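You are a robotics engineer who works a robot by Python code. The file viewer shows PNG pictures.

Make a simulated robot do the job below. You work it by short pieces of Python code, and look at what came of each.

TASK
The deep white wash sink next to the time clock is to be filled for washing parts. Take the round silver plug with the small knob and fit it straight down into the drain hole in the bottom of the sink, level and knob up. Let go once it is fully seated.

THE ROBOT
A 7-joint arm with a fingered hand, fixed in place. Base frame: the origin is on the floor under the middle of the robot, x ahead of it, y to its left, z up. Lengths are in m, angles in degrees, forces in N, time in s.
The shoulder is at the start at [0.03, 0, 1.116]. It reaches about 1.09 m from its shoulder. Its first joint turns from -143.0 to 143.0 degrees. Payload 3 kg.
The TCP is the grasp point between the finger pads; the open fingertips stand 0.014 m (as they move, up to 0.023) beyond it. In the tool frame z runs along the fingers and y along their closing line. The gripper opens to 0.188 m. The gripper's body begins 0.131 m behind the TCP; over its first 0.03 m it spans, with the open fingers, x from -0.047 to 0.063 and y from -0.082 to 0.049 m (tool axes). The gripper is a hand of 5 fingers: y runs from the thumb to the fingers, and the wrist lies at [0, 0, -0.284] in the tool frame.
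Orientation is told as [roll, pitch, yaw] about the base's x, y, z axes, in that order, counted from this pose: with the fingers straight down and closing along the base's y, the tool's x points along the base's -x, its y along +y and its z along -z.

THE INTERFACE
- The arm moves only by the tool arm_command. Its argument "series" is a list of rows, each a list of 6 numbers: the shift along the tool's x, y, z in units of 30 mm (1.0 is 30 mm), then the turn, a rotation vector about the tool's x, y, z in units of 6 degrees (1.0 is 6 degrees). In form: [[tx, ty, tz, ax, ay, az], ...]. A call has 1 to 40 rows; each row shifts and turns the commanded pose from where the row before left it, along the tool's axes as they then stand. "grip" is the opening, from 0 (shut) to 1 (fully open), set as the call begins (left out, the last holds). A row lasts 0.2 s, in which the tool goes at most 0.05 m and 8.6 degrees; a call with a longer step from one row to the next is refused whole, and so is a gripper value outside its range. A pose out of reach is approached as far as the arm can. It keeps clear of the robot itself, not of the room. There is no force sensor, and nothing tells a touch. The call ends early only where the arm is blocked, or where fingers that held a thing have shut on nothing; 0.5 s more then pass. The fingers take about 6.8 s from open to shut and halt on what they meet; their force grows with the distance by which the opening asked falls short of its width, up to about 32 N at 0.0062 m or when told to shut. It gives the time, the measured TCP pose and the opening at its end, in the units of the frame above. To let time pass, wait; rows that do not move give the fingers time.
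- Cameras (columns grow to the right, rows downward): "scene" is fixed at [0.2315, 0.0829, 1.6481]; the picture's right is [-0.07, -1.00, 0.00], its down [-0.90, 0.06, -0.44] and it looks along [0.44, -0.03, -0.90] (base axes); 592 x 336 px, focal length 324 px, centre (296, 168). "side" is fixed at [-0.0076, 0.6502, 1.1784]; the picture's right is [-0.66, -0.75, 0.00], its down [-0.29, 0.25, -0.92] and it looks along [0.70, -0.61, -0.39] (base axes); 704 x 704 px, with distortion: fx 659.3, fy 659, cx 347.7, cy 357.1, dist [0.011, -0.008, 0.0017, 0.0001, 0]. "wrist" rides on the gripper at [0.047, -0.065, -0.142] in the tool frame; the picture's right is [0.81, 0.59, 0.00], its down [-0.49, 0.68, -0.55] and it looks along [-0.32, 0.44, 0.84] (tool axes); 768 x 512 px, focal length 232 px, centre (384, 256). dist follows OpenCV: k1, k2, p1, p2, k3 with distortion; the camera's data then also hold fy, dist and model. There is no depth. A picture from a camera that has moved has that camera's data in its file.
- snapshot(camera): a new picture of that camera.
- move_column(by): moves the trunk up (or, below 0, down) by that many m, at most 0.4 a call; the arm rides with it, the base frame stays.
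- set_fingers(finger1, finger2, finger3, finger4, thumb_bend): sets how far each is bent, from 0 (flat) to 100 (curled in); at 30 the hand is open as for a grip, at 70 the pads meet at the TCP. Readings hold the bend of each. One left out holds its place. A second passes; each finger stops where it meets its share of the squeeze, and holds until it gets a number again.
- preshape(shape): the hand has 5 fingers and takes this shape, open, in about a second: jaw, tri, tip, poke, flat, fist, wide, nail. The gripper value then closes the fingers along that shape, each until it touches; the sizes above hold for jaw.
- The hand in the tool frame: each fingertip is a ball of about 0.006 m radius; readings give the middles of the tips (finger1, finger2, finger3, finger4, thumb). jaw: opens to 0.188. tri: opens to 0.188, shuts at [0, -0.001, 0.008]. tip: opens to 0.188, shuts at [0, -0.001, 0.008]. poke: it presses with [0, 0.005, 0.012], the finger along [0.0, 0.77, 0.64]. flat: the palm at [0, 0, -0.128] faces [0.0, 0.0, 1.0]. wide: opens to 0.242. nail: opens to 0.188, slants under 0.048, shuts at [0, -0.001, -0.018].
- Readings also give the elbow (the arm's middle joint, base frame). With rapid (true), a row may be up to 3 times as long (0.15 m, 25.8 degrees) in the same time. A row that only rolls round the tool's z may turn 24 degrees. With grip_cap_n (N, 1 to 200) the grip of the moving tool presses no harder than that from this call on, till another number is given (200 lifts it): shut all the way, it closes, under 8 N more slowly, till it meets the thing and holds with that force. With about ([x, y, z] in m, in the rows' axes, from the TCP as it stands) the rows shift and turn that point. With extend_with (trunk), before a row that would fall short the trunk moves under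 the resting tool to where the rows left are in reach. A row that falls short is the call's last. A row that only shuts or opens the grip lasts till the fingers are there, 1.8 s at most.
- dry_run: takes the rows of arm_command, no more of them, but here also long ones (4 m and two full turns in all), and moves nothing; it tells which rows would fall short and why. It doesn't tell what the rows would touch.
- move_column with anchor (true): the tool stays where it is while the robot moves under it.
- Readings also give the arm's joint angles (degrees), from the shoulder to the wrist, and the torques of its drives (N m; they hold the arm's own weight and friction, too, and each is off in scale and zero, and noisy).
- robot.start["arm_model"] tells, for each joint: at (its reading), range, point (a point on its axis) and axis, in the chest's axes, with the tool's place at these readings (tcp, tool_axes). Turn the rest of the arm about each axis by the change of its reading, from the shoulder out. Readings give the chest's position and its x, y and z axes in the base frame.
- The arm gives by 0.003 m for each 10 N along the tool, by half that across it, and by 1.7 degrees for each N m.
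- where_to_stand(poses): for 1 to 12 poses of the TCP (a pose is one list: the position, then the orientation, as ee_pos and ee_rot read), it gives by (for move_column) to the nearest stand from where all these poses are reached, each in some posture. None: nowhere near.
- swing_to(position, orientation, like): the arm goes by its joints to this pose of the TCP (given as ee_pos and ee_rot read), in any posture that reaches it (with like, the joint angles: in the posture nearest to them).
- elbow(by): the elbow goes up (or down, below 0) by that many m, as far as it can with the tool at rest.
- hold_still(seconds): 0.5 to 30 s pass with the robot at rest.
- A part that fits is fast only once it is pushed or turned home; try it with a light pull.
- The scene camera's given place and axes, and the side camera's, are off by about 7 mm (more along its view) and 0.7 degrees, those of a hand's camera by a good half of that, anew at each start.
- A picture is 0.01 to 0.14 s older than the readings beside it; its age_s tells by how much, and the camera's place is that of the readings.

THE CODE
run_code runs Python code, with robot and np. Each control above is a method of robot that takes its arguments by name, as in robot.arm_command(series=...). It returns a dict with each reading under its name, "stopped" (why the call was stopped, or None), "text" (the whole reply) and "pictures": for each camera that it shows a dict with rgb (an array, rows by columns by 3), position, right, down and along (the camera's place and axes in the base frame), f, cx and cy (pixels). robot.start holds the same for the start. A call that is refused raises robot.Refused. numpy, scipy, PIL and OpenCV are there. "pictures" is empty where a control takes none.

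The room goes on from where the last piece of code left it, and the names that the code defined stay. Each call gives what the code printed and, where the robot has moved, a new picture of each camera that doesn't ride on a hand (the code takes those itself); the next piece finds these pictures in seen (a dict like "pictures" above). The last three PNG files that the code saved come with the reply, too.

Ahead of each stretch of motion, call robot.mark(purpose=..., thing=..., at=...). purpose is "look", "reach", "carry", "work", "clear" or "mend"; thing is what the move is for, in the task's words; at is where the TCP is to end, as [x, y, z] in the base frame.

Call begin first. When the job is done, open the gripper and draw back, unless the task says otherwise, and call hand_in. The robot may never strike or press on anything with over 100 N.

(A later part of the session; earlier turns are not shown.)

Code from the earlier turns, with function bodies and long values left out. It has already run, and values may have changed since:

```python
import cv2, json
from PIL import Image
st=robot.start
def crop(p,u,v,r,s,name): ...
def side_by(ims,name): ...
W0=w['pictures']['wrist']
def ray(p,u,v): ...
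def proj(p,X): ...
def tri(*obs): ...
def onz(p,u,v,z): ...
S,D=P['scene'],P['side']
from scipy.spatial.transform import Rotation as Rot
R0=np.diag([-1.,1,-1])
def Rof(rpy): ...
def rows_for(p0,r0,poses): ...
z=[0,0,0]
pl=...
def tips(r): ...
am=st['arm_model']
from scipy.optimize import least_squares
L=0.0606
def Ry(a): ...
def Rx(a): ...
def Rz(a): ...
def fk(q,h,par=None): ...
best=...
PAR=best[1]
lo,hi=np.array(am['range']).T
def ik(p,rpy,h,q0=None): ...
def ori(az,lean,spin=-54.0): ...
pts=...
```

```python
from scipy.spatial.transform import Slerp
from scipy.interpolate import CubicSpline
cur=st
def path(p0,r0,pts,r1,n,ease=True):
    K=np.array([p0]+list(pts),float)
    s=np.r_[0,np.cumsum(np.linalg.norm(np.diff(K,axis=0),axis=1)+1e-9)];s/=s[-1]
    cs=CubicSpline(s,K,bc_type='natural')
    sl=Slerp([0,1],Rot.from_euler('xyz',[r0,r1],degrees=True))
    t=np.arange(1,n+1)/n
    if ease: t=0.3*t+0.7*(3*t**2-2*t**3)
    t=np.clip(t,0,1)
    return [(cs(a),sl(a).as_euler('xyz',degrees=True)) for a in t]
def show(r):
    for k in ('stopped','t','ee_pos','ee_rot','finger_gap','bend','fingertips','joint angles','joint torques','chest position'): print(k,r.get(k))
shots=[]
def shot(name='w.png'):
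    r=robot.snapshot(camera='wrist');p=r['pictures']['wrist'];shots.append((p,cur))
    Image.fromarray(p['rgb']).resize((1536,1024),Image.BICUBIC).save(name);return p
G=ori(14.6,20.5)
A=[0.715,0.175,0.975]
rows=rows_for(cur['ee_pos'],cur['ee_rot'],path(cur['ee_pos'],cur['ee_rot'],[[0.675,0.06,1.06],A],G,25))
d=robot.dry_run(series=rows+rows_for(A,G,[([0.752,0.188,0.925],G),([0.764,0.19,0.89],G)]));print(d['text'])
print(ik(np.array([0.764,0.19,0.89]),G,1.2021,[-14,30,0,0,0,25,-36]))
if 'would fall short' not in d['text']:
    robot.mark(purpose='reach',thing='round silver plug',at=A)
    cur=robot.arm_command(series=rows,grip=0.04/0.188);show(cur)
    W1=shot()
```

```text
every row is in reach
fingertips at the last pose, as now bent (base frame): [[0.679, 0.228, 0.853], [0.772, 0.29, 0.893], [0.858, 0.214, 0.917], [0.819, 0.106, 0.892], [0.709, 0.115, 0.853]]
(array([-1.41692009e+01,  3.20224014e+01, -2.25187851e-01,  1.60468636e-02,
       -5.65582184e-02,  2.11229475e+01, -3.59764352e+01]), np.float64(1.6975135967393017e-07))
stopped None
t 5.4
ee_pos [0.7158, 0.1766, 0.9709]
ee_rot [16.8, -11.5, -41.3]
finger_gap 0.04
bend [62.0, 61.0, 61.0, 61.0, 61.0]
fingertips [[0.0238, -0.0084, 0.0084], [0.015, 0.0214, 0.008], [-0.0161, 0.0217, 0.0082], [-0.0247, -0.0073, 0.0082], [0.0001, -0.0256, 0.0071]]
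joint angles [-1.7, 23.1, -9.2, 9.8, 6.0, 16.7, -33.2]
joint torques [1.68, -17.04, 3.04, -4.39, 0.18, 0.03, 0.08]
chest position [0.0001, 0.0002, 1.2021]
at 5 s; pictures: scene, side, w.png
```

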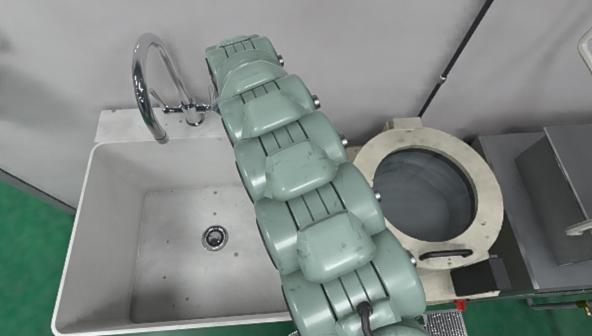

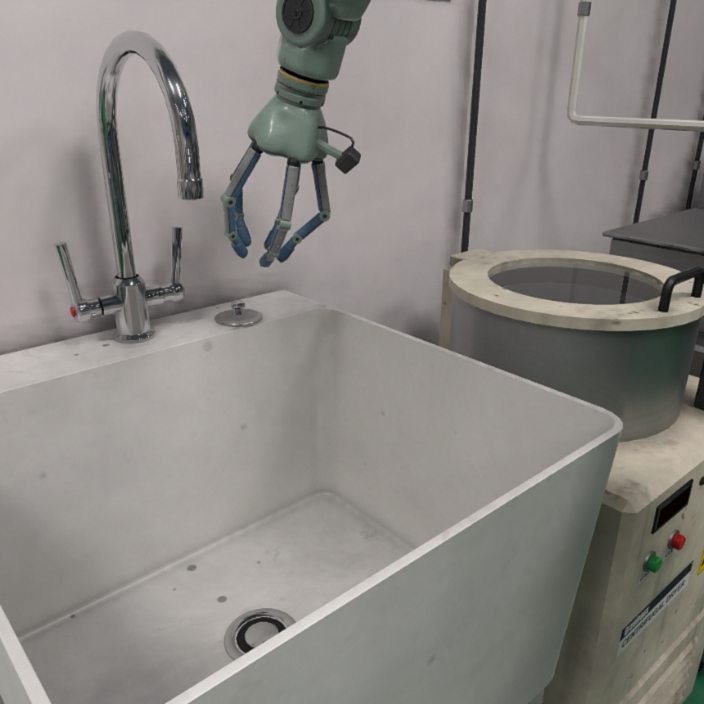

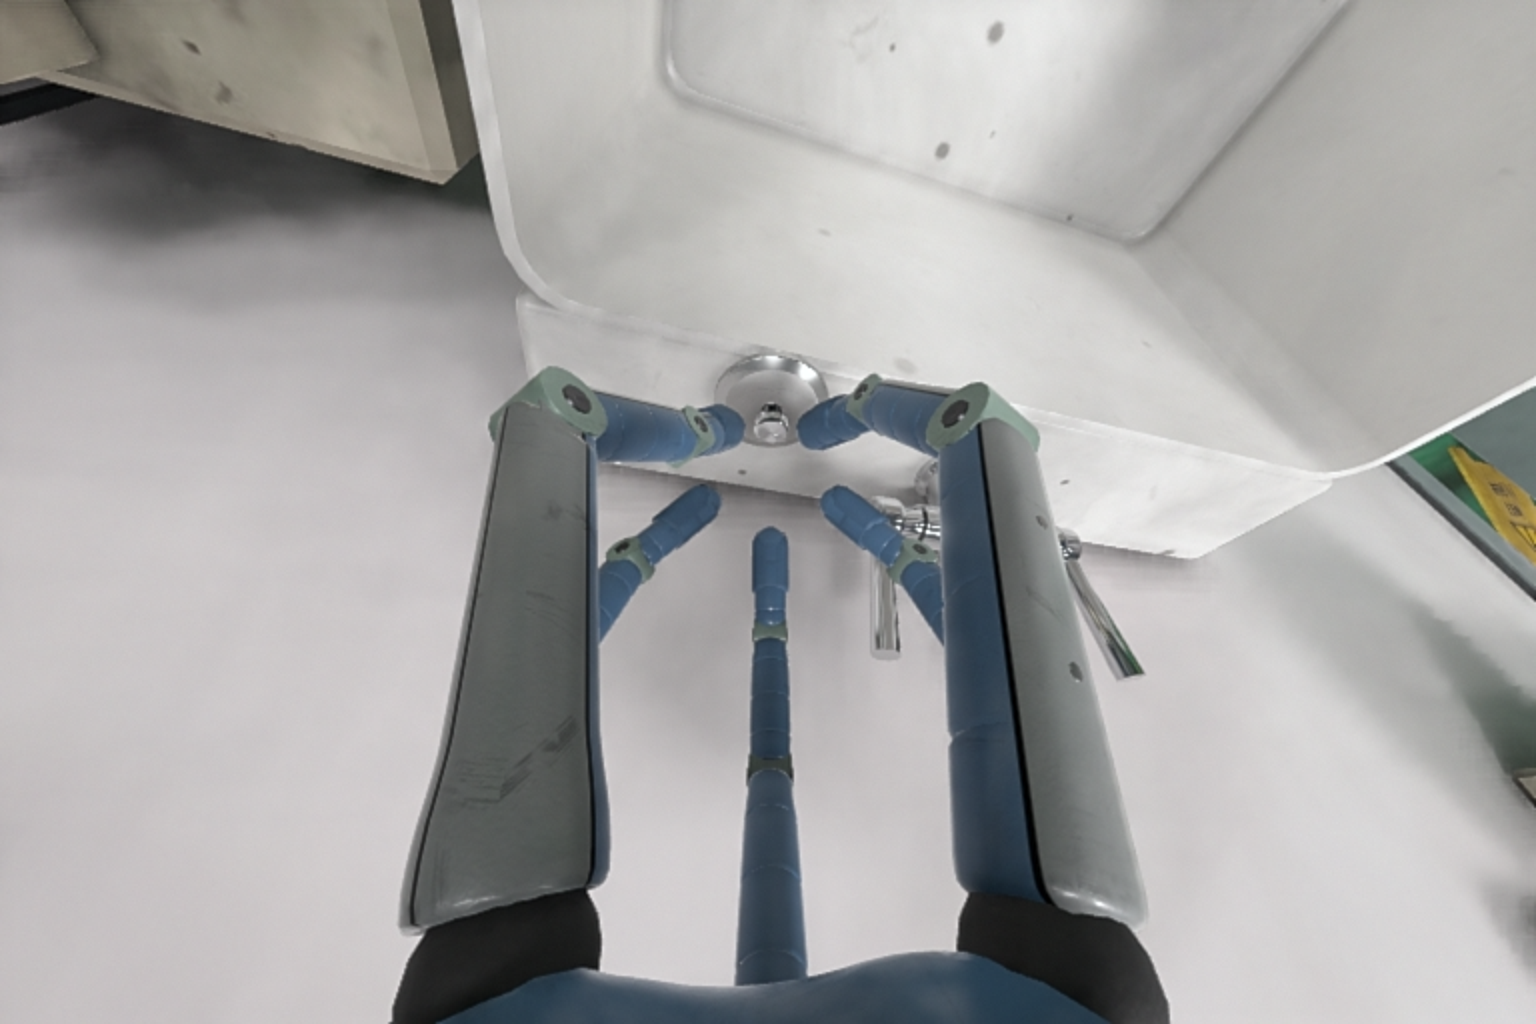

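```python
print(G)
D1=seen['side'];S1=seen['scene'];c1=cur
print(proj(W1,tips(cur)).round(1));print(proj(D1,tips(cur)).round(1))
def zoom(p,box,s,name=None,marks=None,curves=None):
    im=np.array(Image.fromarray(np.asarray(p['rgb']).astype(np.uint8)).crop(box).resize(((box[2]-box[0])*s,(box[3]-box[1])*s),Image.BICUBIC))
    if marks is not None:
        for u,v in np.atleast_2d(marks): cv2.circle(im,(int((u-box[0])*s),int((v-box[1])*s)),3,(255,0,0),-1)
    for c in curves or []:
        cv2.polylines(im,[((c-box[:2])*s).astype(np.int32)],True,(255,60,0),1,cv2.LINE_AA)
    im=Image.fromarray(im)
    if name: im.save(name)
    return im
zoom(W1,(325,165,445,285),10,'a.png',proj(W1,tips(cur)))
zoom(D1,(200,190,340,340),8,'b.png',proj(D1,tips(cur)))
zoom(W0,(250,80,530,350),4,'c.png',proj(W0,tips(st)))
```

```text
[ 16.82946677 -11.87907053 -41.16345259]
[[405.6 208. ]
 [417.6 245.5]
 [384.2 265.5]
 [352.1 245.5]
 [362.3 208.7]]
[[261.3 267.4]
 [239.7 258.1]
 [242.7 248.1]
 [264.6 251.1]
 [276.1 262. ]]
at 5 s; pictures: a.png, b.png, c.png
```

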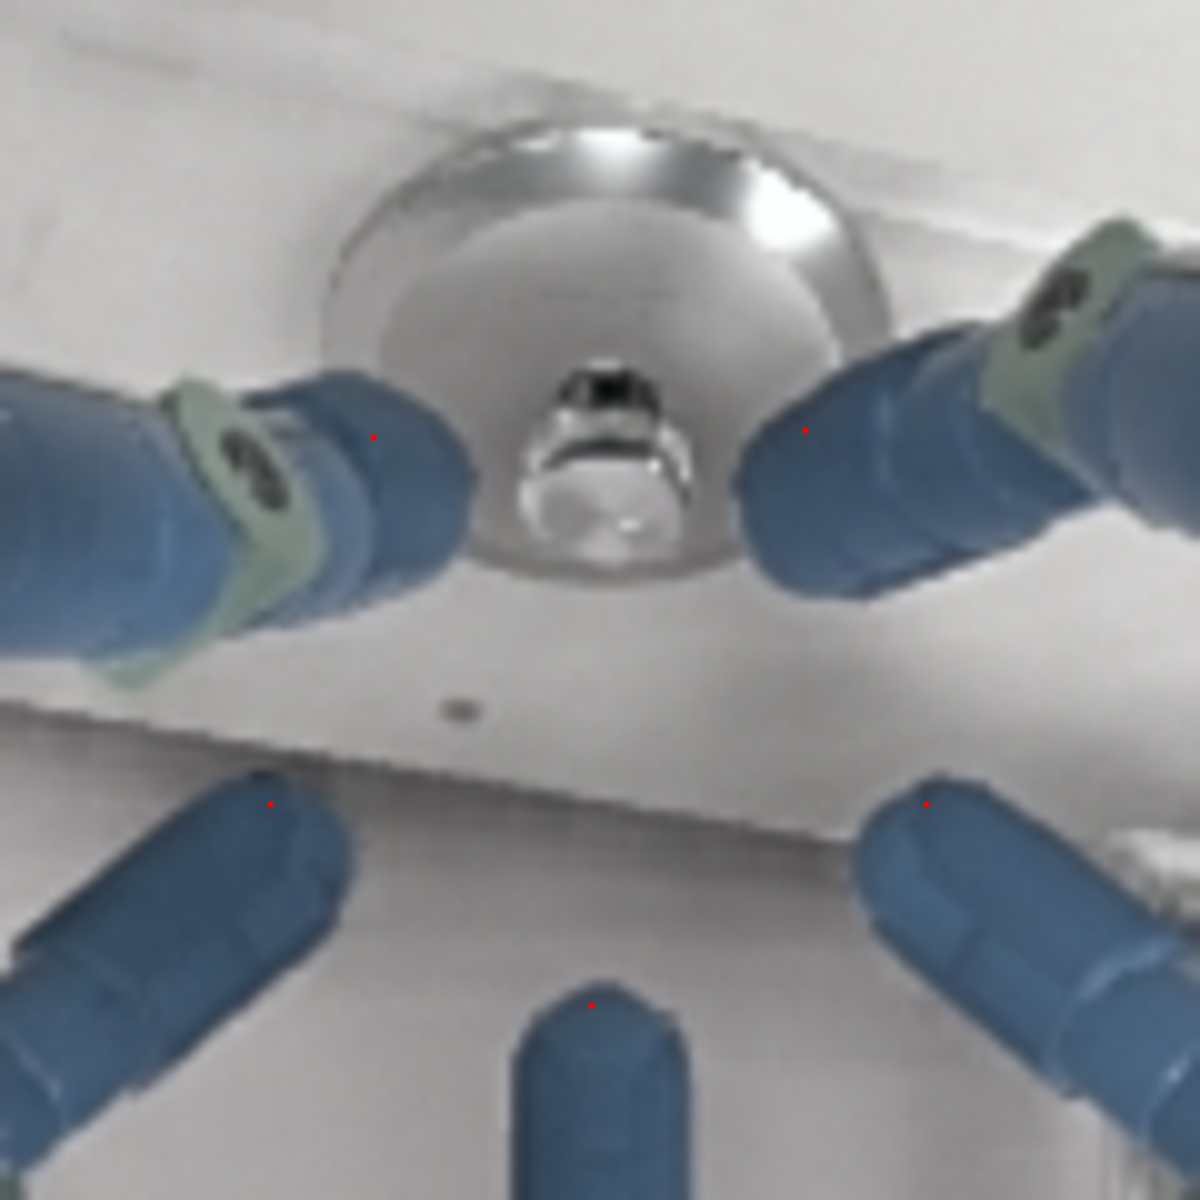

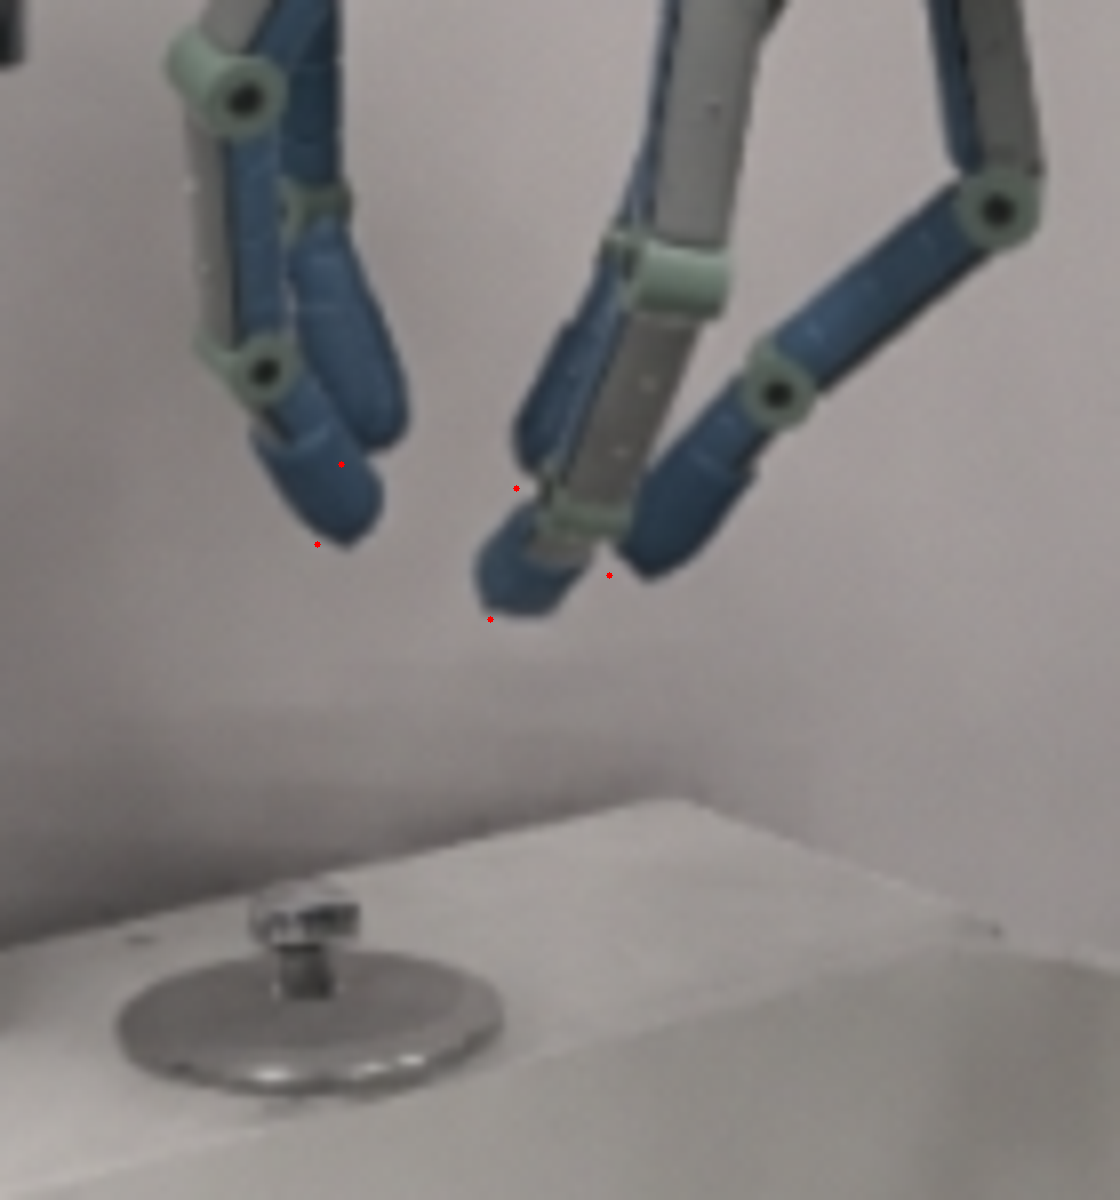

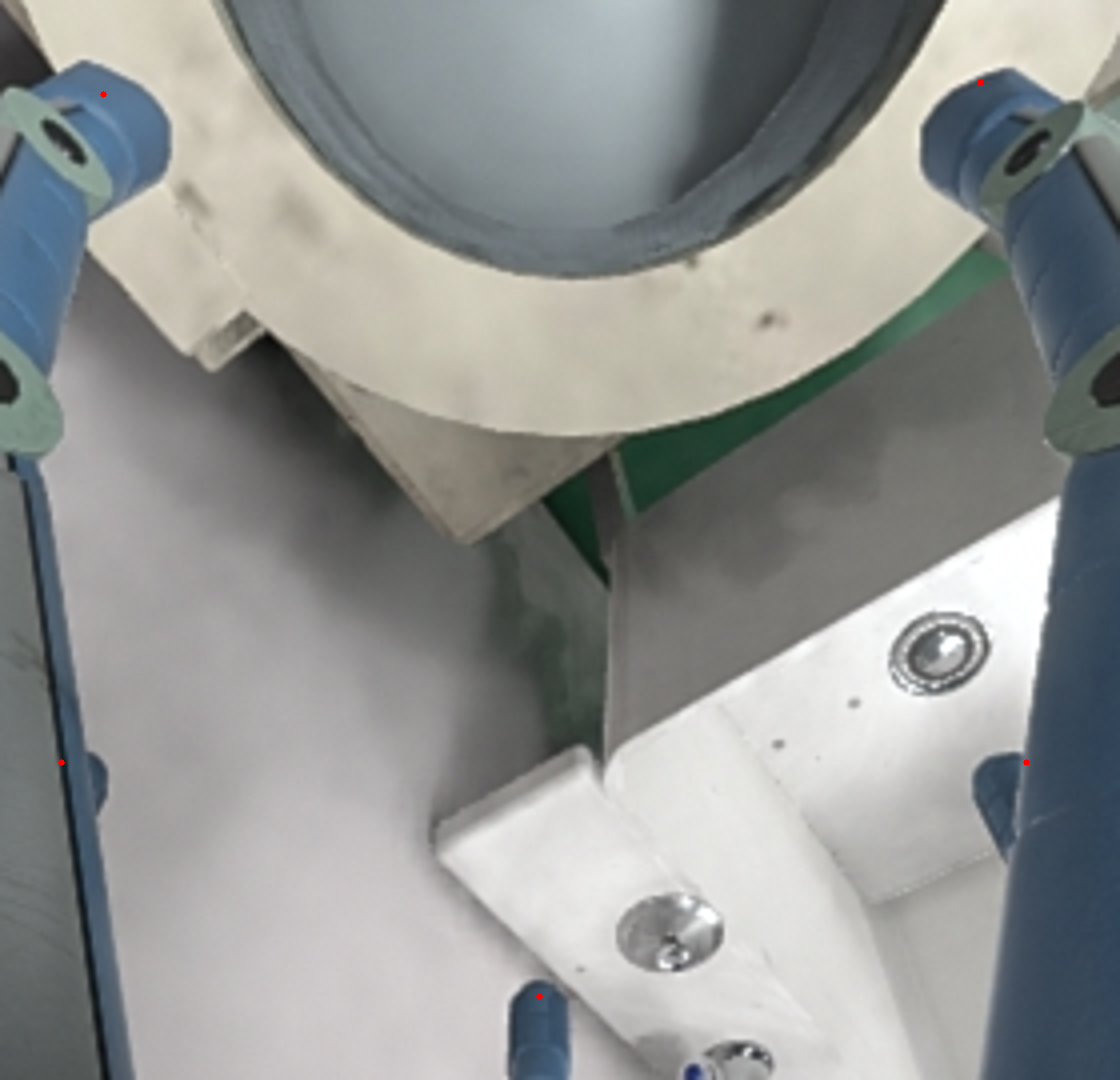

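```python
def cen(p,u,v,r=4):
    g=np.asarray(p['rgb']).astype(float).mean(2);u0,v0=int(u),int(v)
    a=g[v0-r:v0+r+1,u0-r:u0+r+1];bg=np.median(np.r_[a[0],a[-1],a[:,0],a[:,-1]])
    w=np.clip(bg-a-0.3*(bg-a.min()),0,None);yy,xx=np.mgrid[-r:r+1,-r:r+1]
    return (u0+.5+(w*xx).sum()/w.sum(),v0+.5+(w*yy).sum()/w.sum())
def corr(p,x):
    B=np.array([p['right'],p['down'],p['along']]).T;Bn=B@Rot.from_rotvec(x[3:6]).as_matrix()
    q=dict(p);q['position']=np.array(p['position'])+B@x[:3];q['right'],q['down'],q['along']=Bn.T;return q
known=[]
def addk(k,p,r,uvs,sg):
    for X,uv in zip(tips(r),uvs):
        if uv: known.append((k,p,X,uv,sg))
addk(1,D,st,[(554.3,118.9),(479.3,120.9),(412.4,117.3),(446.1,114.1),(525,114.9)],1.2)
addk(1,D1,c1,[(264.4,262.3),(243.1,253.5),(246.8,241.9),(268.4,245),(281.5,257.8)],1.2)
addk(0,S,st,[None,(360,128.3),(350.3,79.2),None,None],1)
addk(2,W1,c1,[(407.5,214.5),(418.7,250.8),(385.2,271.3),(352.2,250.5),(363.5,212.5)],1.8)
addk(2,W0,st,[(495,108.8),None,(385,332),None,(278.8,107.5)],2.5)
def c_(k,p,u,v,r=4): return (k,p,cen(p,u,v,r))
free={'s1':[c_(0,S,245.4,106.6,2),c_(2,W1,371.1,236,3),c_(2,W0,395.2,322.2,2),c_(1,D,217.5,307.4,2)],
's2':[c_(0,S,215.3,192.7),c_(1,D,191.5,568,7),c_(2,W0,444.8,266,3),c_(2,W1,471,75,7)],
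's3':[c_(0,S,214.7,213.7),c_(1,D,222,599.5,7),c_(2,W0,463.5,255.7,3),c_(2,W1,497.5,16,8)],
'knob':[(0,S,(243.1,119.8)),(1,D,(238,302.3)),(2,W1,(385.4,215.8)),(2,W0,(418.2,319.7))],
'drain':[(0,S,(214.9,238.2)),(1,D,(261.9,636.5)),(2,W0,(484.8,243.4))],
'disc':[(0,S,(244,124.75)),(1,D,(238.7,317.6)),(2,W0,(417.5,313.2))]}
def ba():
    names=list(free);X0=[tri(*[(p,*uv) for k,p,uv in free[n]])[0] for n in names]
    def f(x):
        C=x[:18].reshape(3,6);X=x[18:].reshape(-1,3)
        r=[(C/np.array([[.005,.005,.009,.009,.009,.009]]*2+[[.003,.003,.005,.005,.005,.005]])).ravel()]
        for k,p,Y,uv,sg in known: r.append((proj(corr(p,C[k]),Y)-uv)/sg)
        for n,Y in zip(names,X):
            for k,p,uv in free[n]: r.append((proj(corr(p,C[k]),Y)-uv)/(0.4,0.6,0.9)[k])
        return np.concatenate(r)
    r=least_squares(f,np.r_[np.zeros(18),np.ravel(X0)],x_scale=0.01,loss='soft_l1')
    sd=np.sqrt(np.diag(np.linalg.inv(r.jac.T@r.jac)))[18:].reshape(-1,3)
    print('rms',np.sqrt((r.fun**2).mean()));print(r.x[:18].reshape(3,6).round(4))
    out=dict(zip(names,r.x[18:].reshape(-1,3)))
    for (n,X),s in zip(out.items(),sd): print(n,X.round(4),s.round(4))
    return r.x[:18].reshape(3,6),out
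C,PT=ba()
def circ(c,r,n=(0,0,1)):
    n=np.array(n,float)/np.linalg.norm(n);a=np.cross(n,[0,1,0]);a/=np.linalg.norm(a);b=np.cross(n,a)
    t=np.linspace(0,2*np.pi,120,endpoint=False)[:,None];return np.array(c)+r*(np.cos(t)*a+np.sin(t)*b)
K=PT['knob']
def plugc(K,n=np.array([0,0,1.])): return [circ(K,0.008,n),circ(K-0.007*n,0.0095,n),circ(K-0.018*n,0.0055,n),circ(K-0.0225*n,0.0335,n)]
a=corr(W1,C[2]);b=corr(D1,C[1])
side_by([zoom(a,(345,165,425,245),10,None,None,[proj(a,c) for c in plugc(K)]),zoom(b,(208,285,268,345),13,None,None,[proj(b,c) for c in plugc(K)])],'a.png')
```

```text
rms 0.4991566772368855
[[ 0.0008  0.0003  0.0048  0.0021  0.0059 -0.0031]
 [-0.0035  0.0031  0.0001 -0.0033 -0.002  -0.0016]
 [-0.0006 -0.0024 -0.0017  0.0047 -0.0011 -0.0057]]
s1 [0.831  0.1865 0.8607] [0.0018 0.001  0.0017]
s2 [0.6922 0.3362 0.5462] [0.0021 0.0017 0.0033]
s3 [0.6127 0.3355 0.5458] [0.0019 0.0018 0.0032]
knob [0.7664 0.1894 0.8852] [0.0015 0.001  0.0014]
drain [0.5255 0.3314 0.5462] [0.0022 0.002  0.0035]
disc [0.7657 0.1899 0.8624] [0.0017 0.0012 0.0015]
at 5 s; pictures: a.png
```

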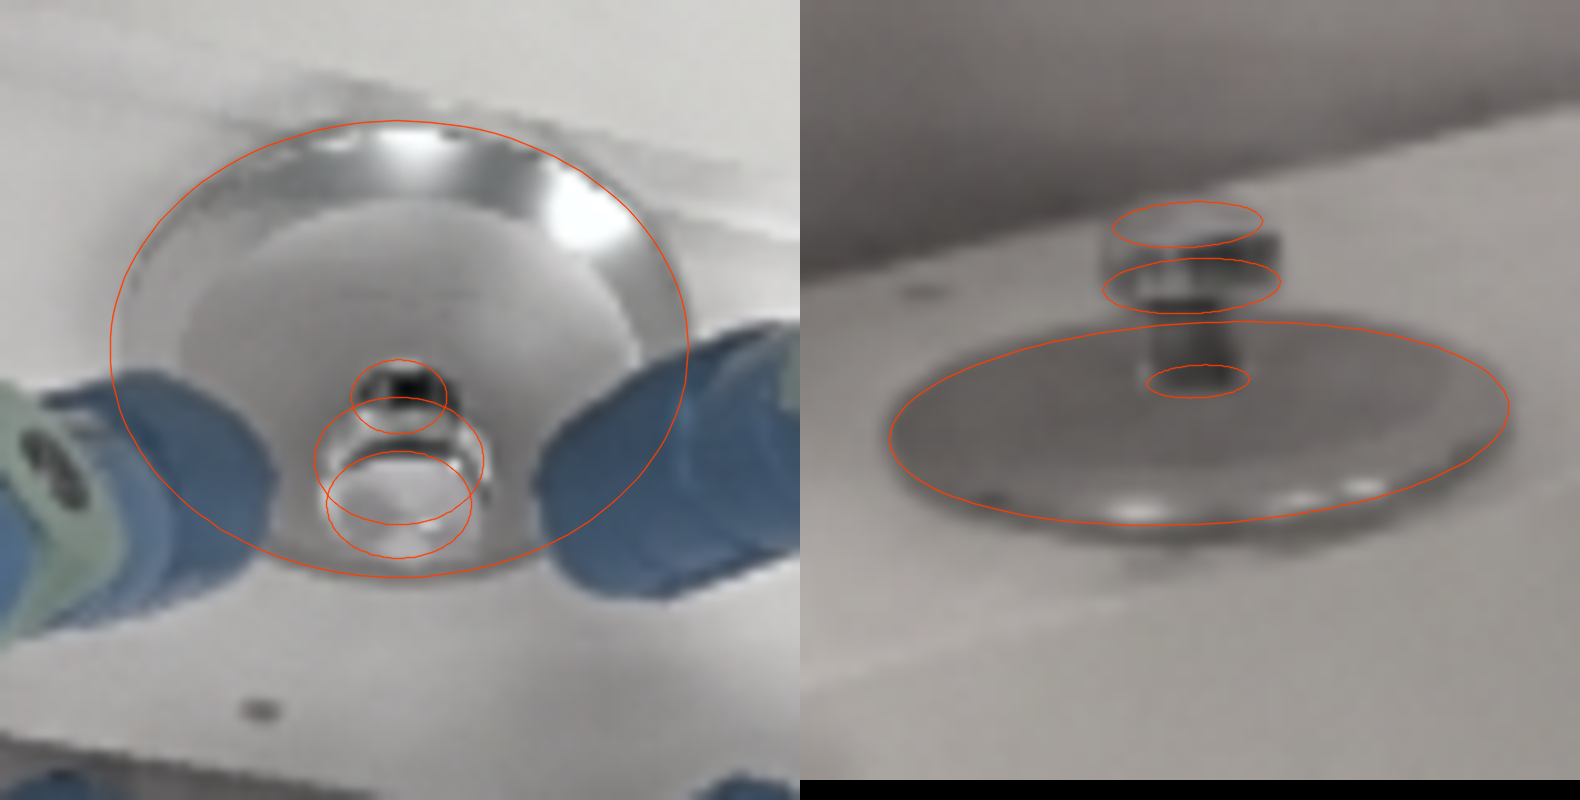

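```python
def go(pts,r,n,**kw):
    global cur
    rows=rows_for(cur['ee_pos'],cur['ee_rot'],path(cur['ee_pos'],cur['ee_rot'],pts,r,n))
    d=robot.dry_run(series=rows)
    if 'would fall short' in d['text']: print(d['text']);return False
    cur=robot.arm_command(series=rows,**kw);show(cur);return True
T=np.array([0.7665,0.1898,0.8795]);TG=T-0.008*Rof(G)[:,2];print(TG)
B=TG+[-0.003,0,0.022]
robot.mark(purpose='reach',thing='round silver plug',at=[float(a) for a in B])
go([B],G,7,grip=0.031/0.188)
W2=shot();c2=cur
D2=robot.snapshot(camera='side')['pictures']['side']
a=corr(W2,C[2]);b=corr(D2,C[1]);K=np.array([0.7665,0.1898,0.8852])
zoom(a,(325,150,445,280),9,'a.png',proj(a,tips(cur)),[proj(a,c) for c in plugc(K)])
zoom(b,(200,260,290,340),13,'b.png',proj(b,tips(cur)),[proj(b,c) for c in plugc(K)])
print(tips(cur).round(4),tips(cur).mean(0))
```

```text
[0.76378881 0.18909379 0.88699338]
stopped None
t 7.2
ee_pos [0.7598, 0.1883, 0.9127]
ee_rot [16.9, -12.0, -41.3]
finger_gap 0.0308
bend [64.0, 64.0, 64.0, 64.0, 63.0]
fingertips [[0.0199, -0.0078, 0.0074], [0.0121, 0.0166, 0.0065], [-0.0121, 0.0174, 0.0072], [-0.0196, -0.0072, 0.0081], [-0.0007, -0.0219, 0.0082]]
joint angles [-3.4, 30.7, -7.6, 1.0, -2.3, 21.1, -31.3]
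joint torques [2.23, -16.46, 1.53, -6.59, 0.1, 0.33, 0.15]
chest position [-0.0001, 0.0001, 1.2021]
[[0.7431 0.1959 0.8994]
 [0.7629 0.2093 0.9088]
 [0.7813 0.1943 0.9134]
 [0.7727 0.1709 0.9071]
 [0.7503 0.1719 0.8989]] [0.76207189 0.1884598  0.90555114]
at 7 s; pictures: scene, side, w.png, a.png, b.png
```

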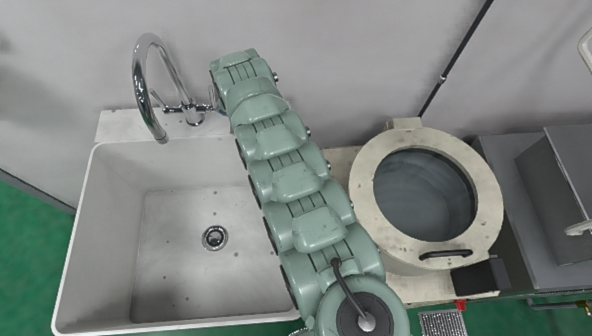

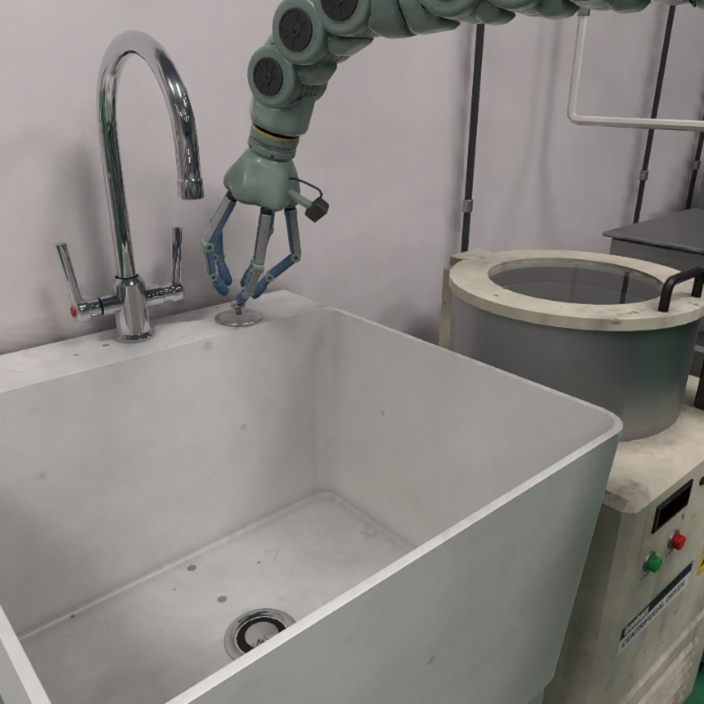

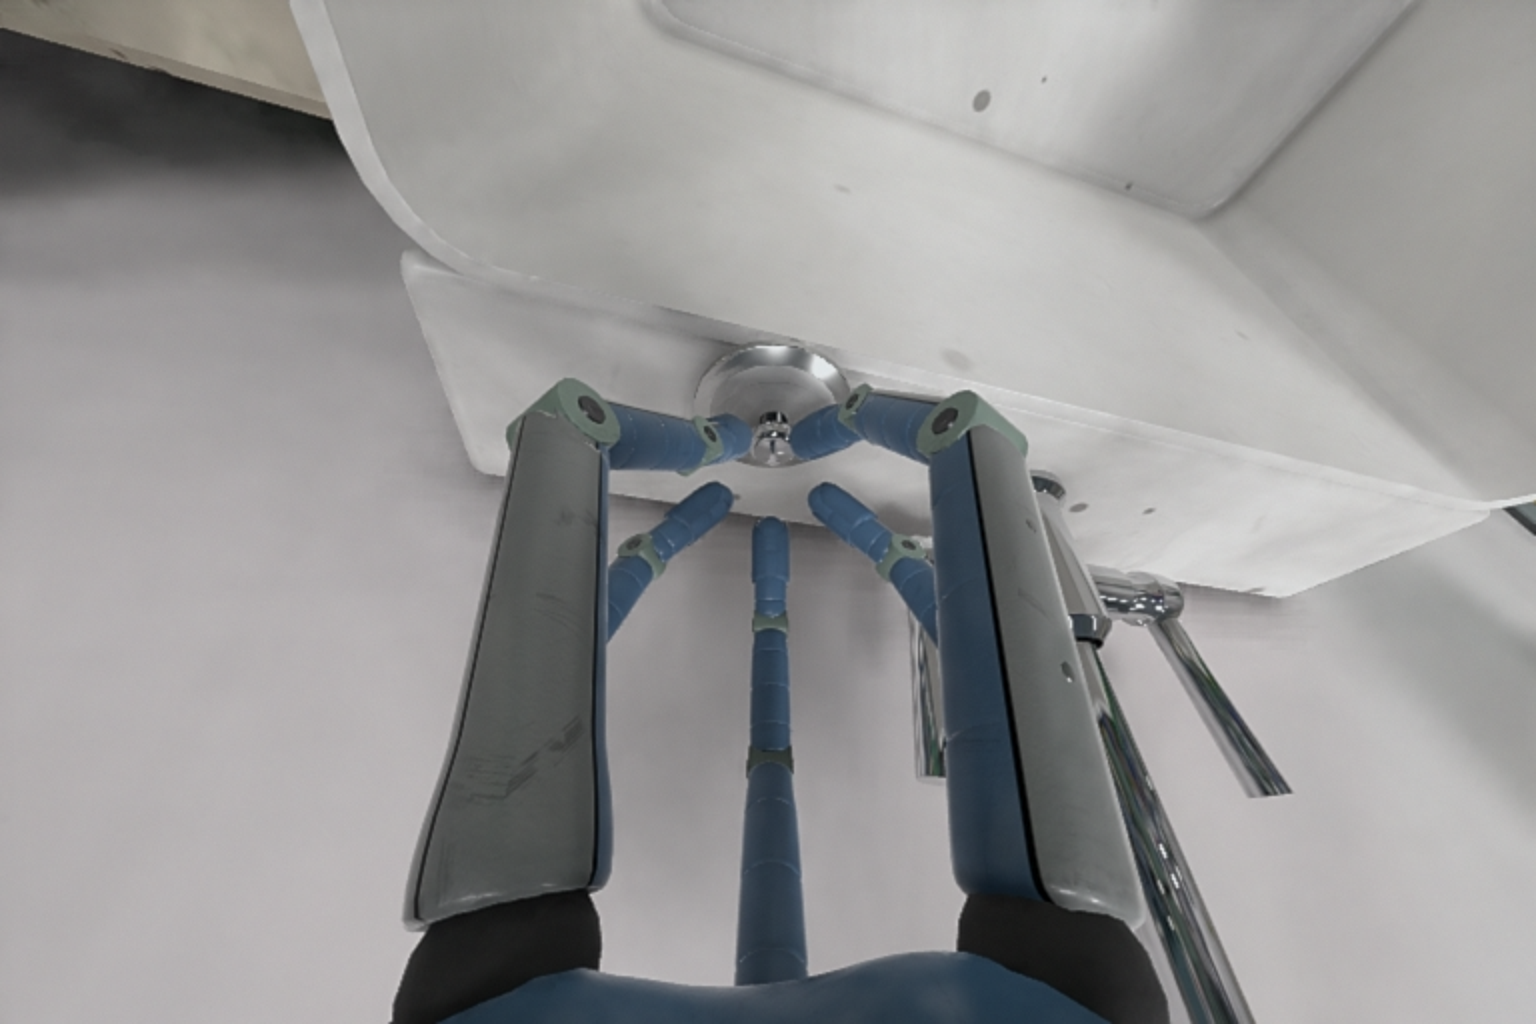

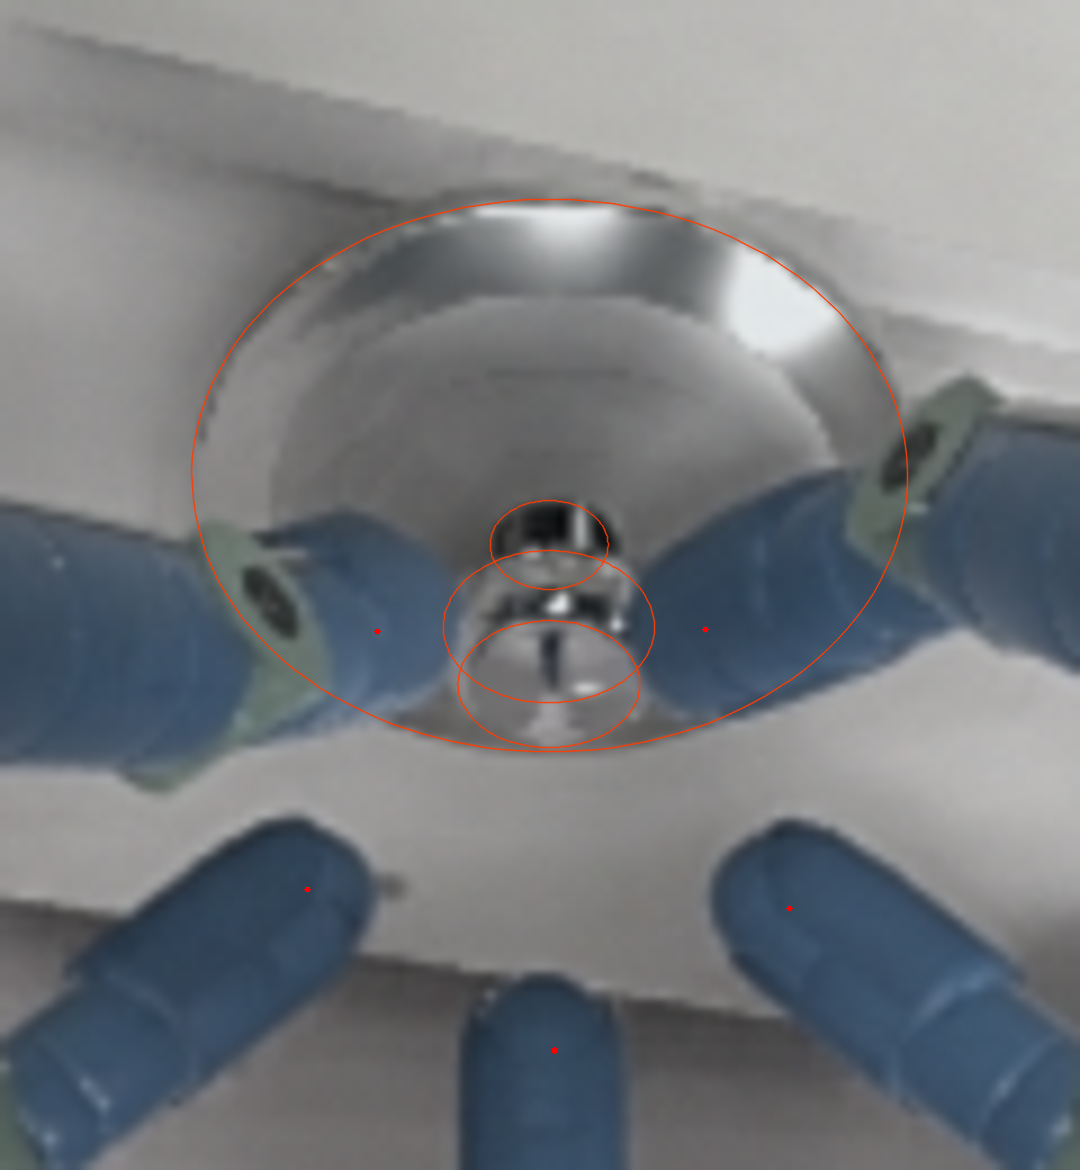

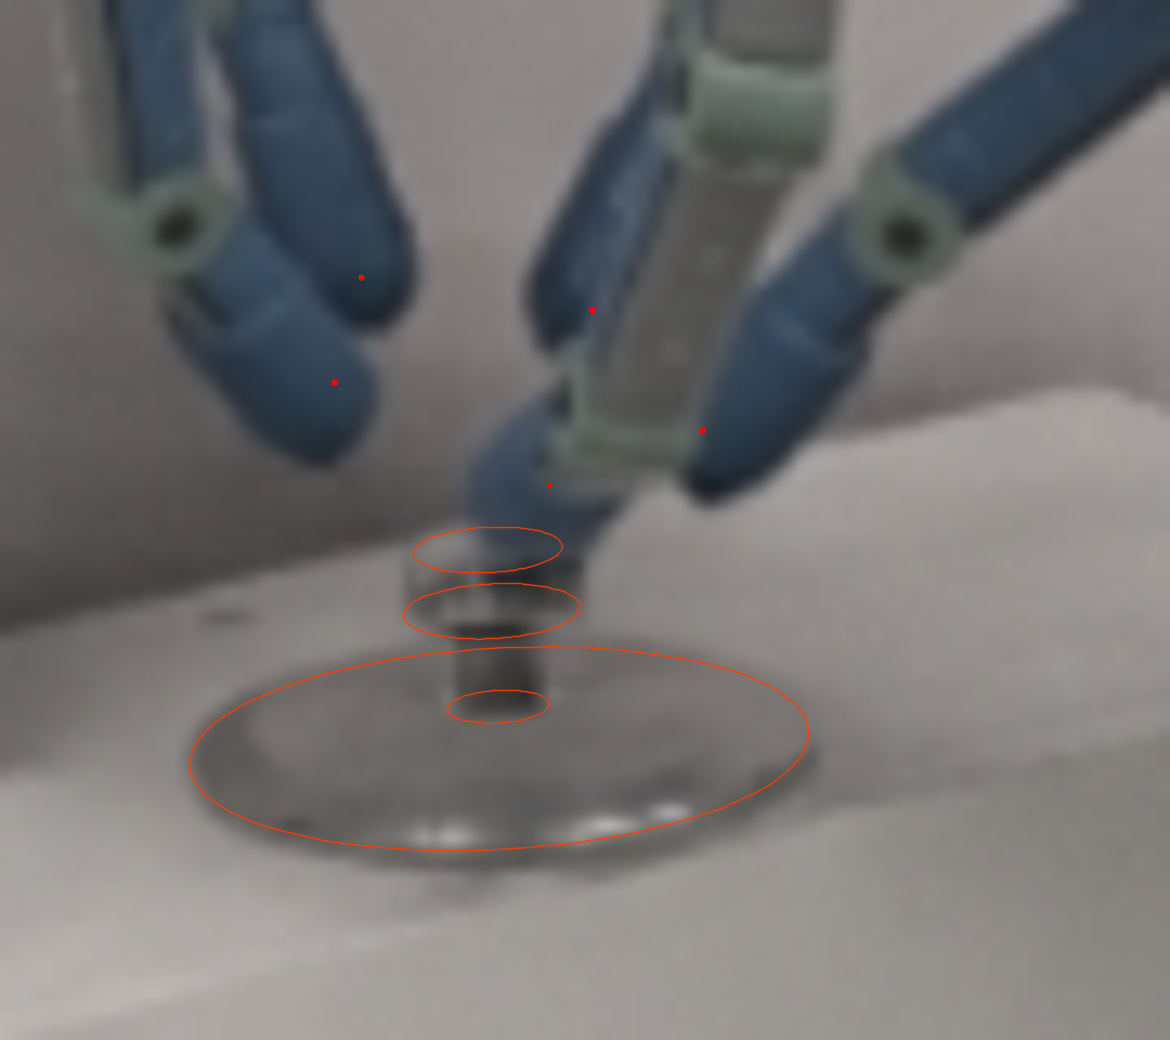

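```python
TG=np.array([0.7638,0.1894,0.8872])
robot.mark(purpose='reach',thing='round silver plug',at=[float(a) for a in TG])
go([TG],G,5)
def views(K,n=np.array([0,0,1.])):
    Wn=shot('/tmp/w.png');Dn=robot.snapshot(camera='side')['pictures']['side']
    a=corr(Wn,C[2]);b=corr(Dn,C[1]);u,v=proj(b,K).astype(int)
    zoom(a,(325,165,445,285),9,'a.png',proj(a,tips(cur)),[proj(a,c) for c in plugc(K,n)])
    zoom(b,(u-40,v-40,u+45,v+40),13,'b.png',proj(b,tips(cur)),[proj(b,c) for c in plugc(K,n)[3:]])
    print(tips(cur).round(4),tips(cur).mean(0))
    return Wn,Dn
W3,D3=views(K);c3=cur
```

```text
stopped None
t 8.7
ee_pos [0.7666, 0.189, 0.8876]
ee_rot [17.0, -12.1, -41.4]
finger_gap 0.0308
bend [64.0, 64.0, 64.0, 64.0, 63.0]
fingertips [[0.0199, -0.0078, 0.0074], [0.0121, 0.0166, 0.0065], [-0.0121, 0.0174, 0.0072], [-0.0196, -0.0072, 0.0081], [-0.001, -0.0207, 0.0072]]
joint angles [-5.3, 33.2, -6.3, -1.7, -3.5, 22.3, -32.3]
joint torques [1.42, -16.23, 1.09, -4.65, 0.08, 0.15, 0.14]
chest position [-0.0007, -0.0005, 1.2005]
[[0.75   0.1966 0.8743]
 [0.7697 0.21   0.8837]
 [0.7882 0.195  0.8884]
 [0.7795 0.1716 0.8821]
 [0.7577 0.1733 0.8752]] [0.76900554 0.1892833  0.88072492]
at 9 s; pictures: scene, side, w.png, a.png, b.png
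```

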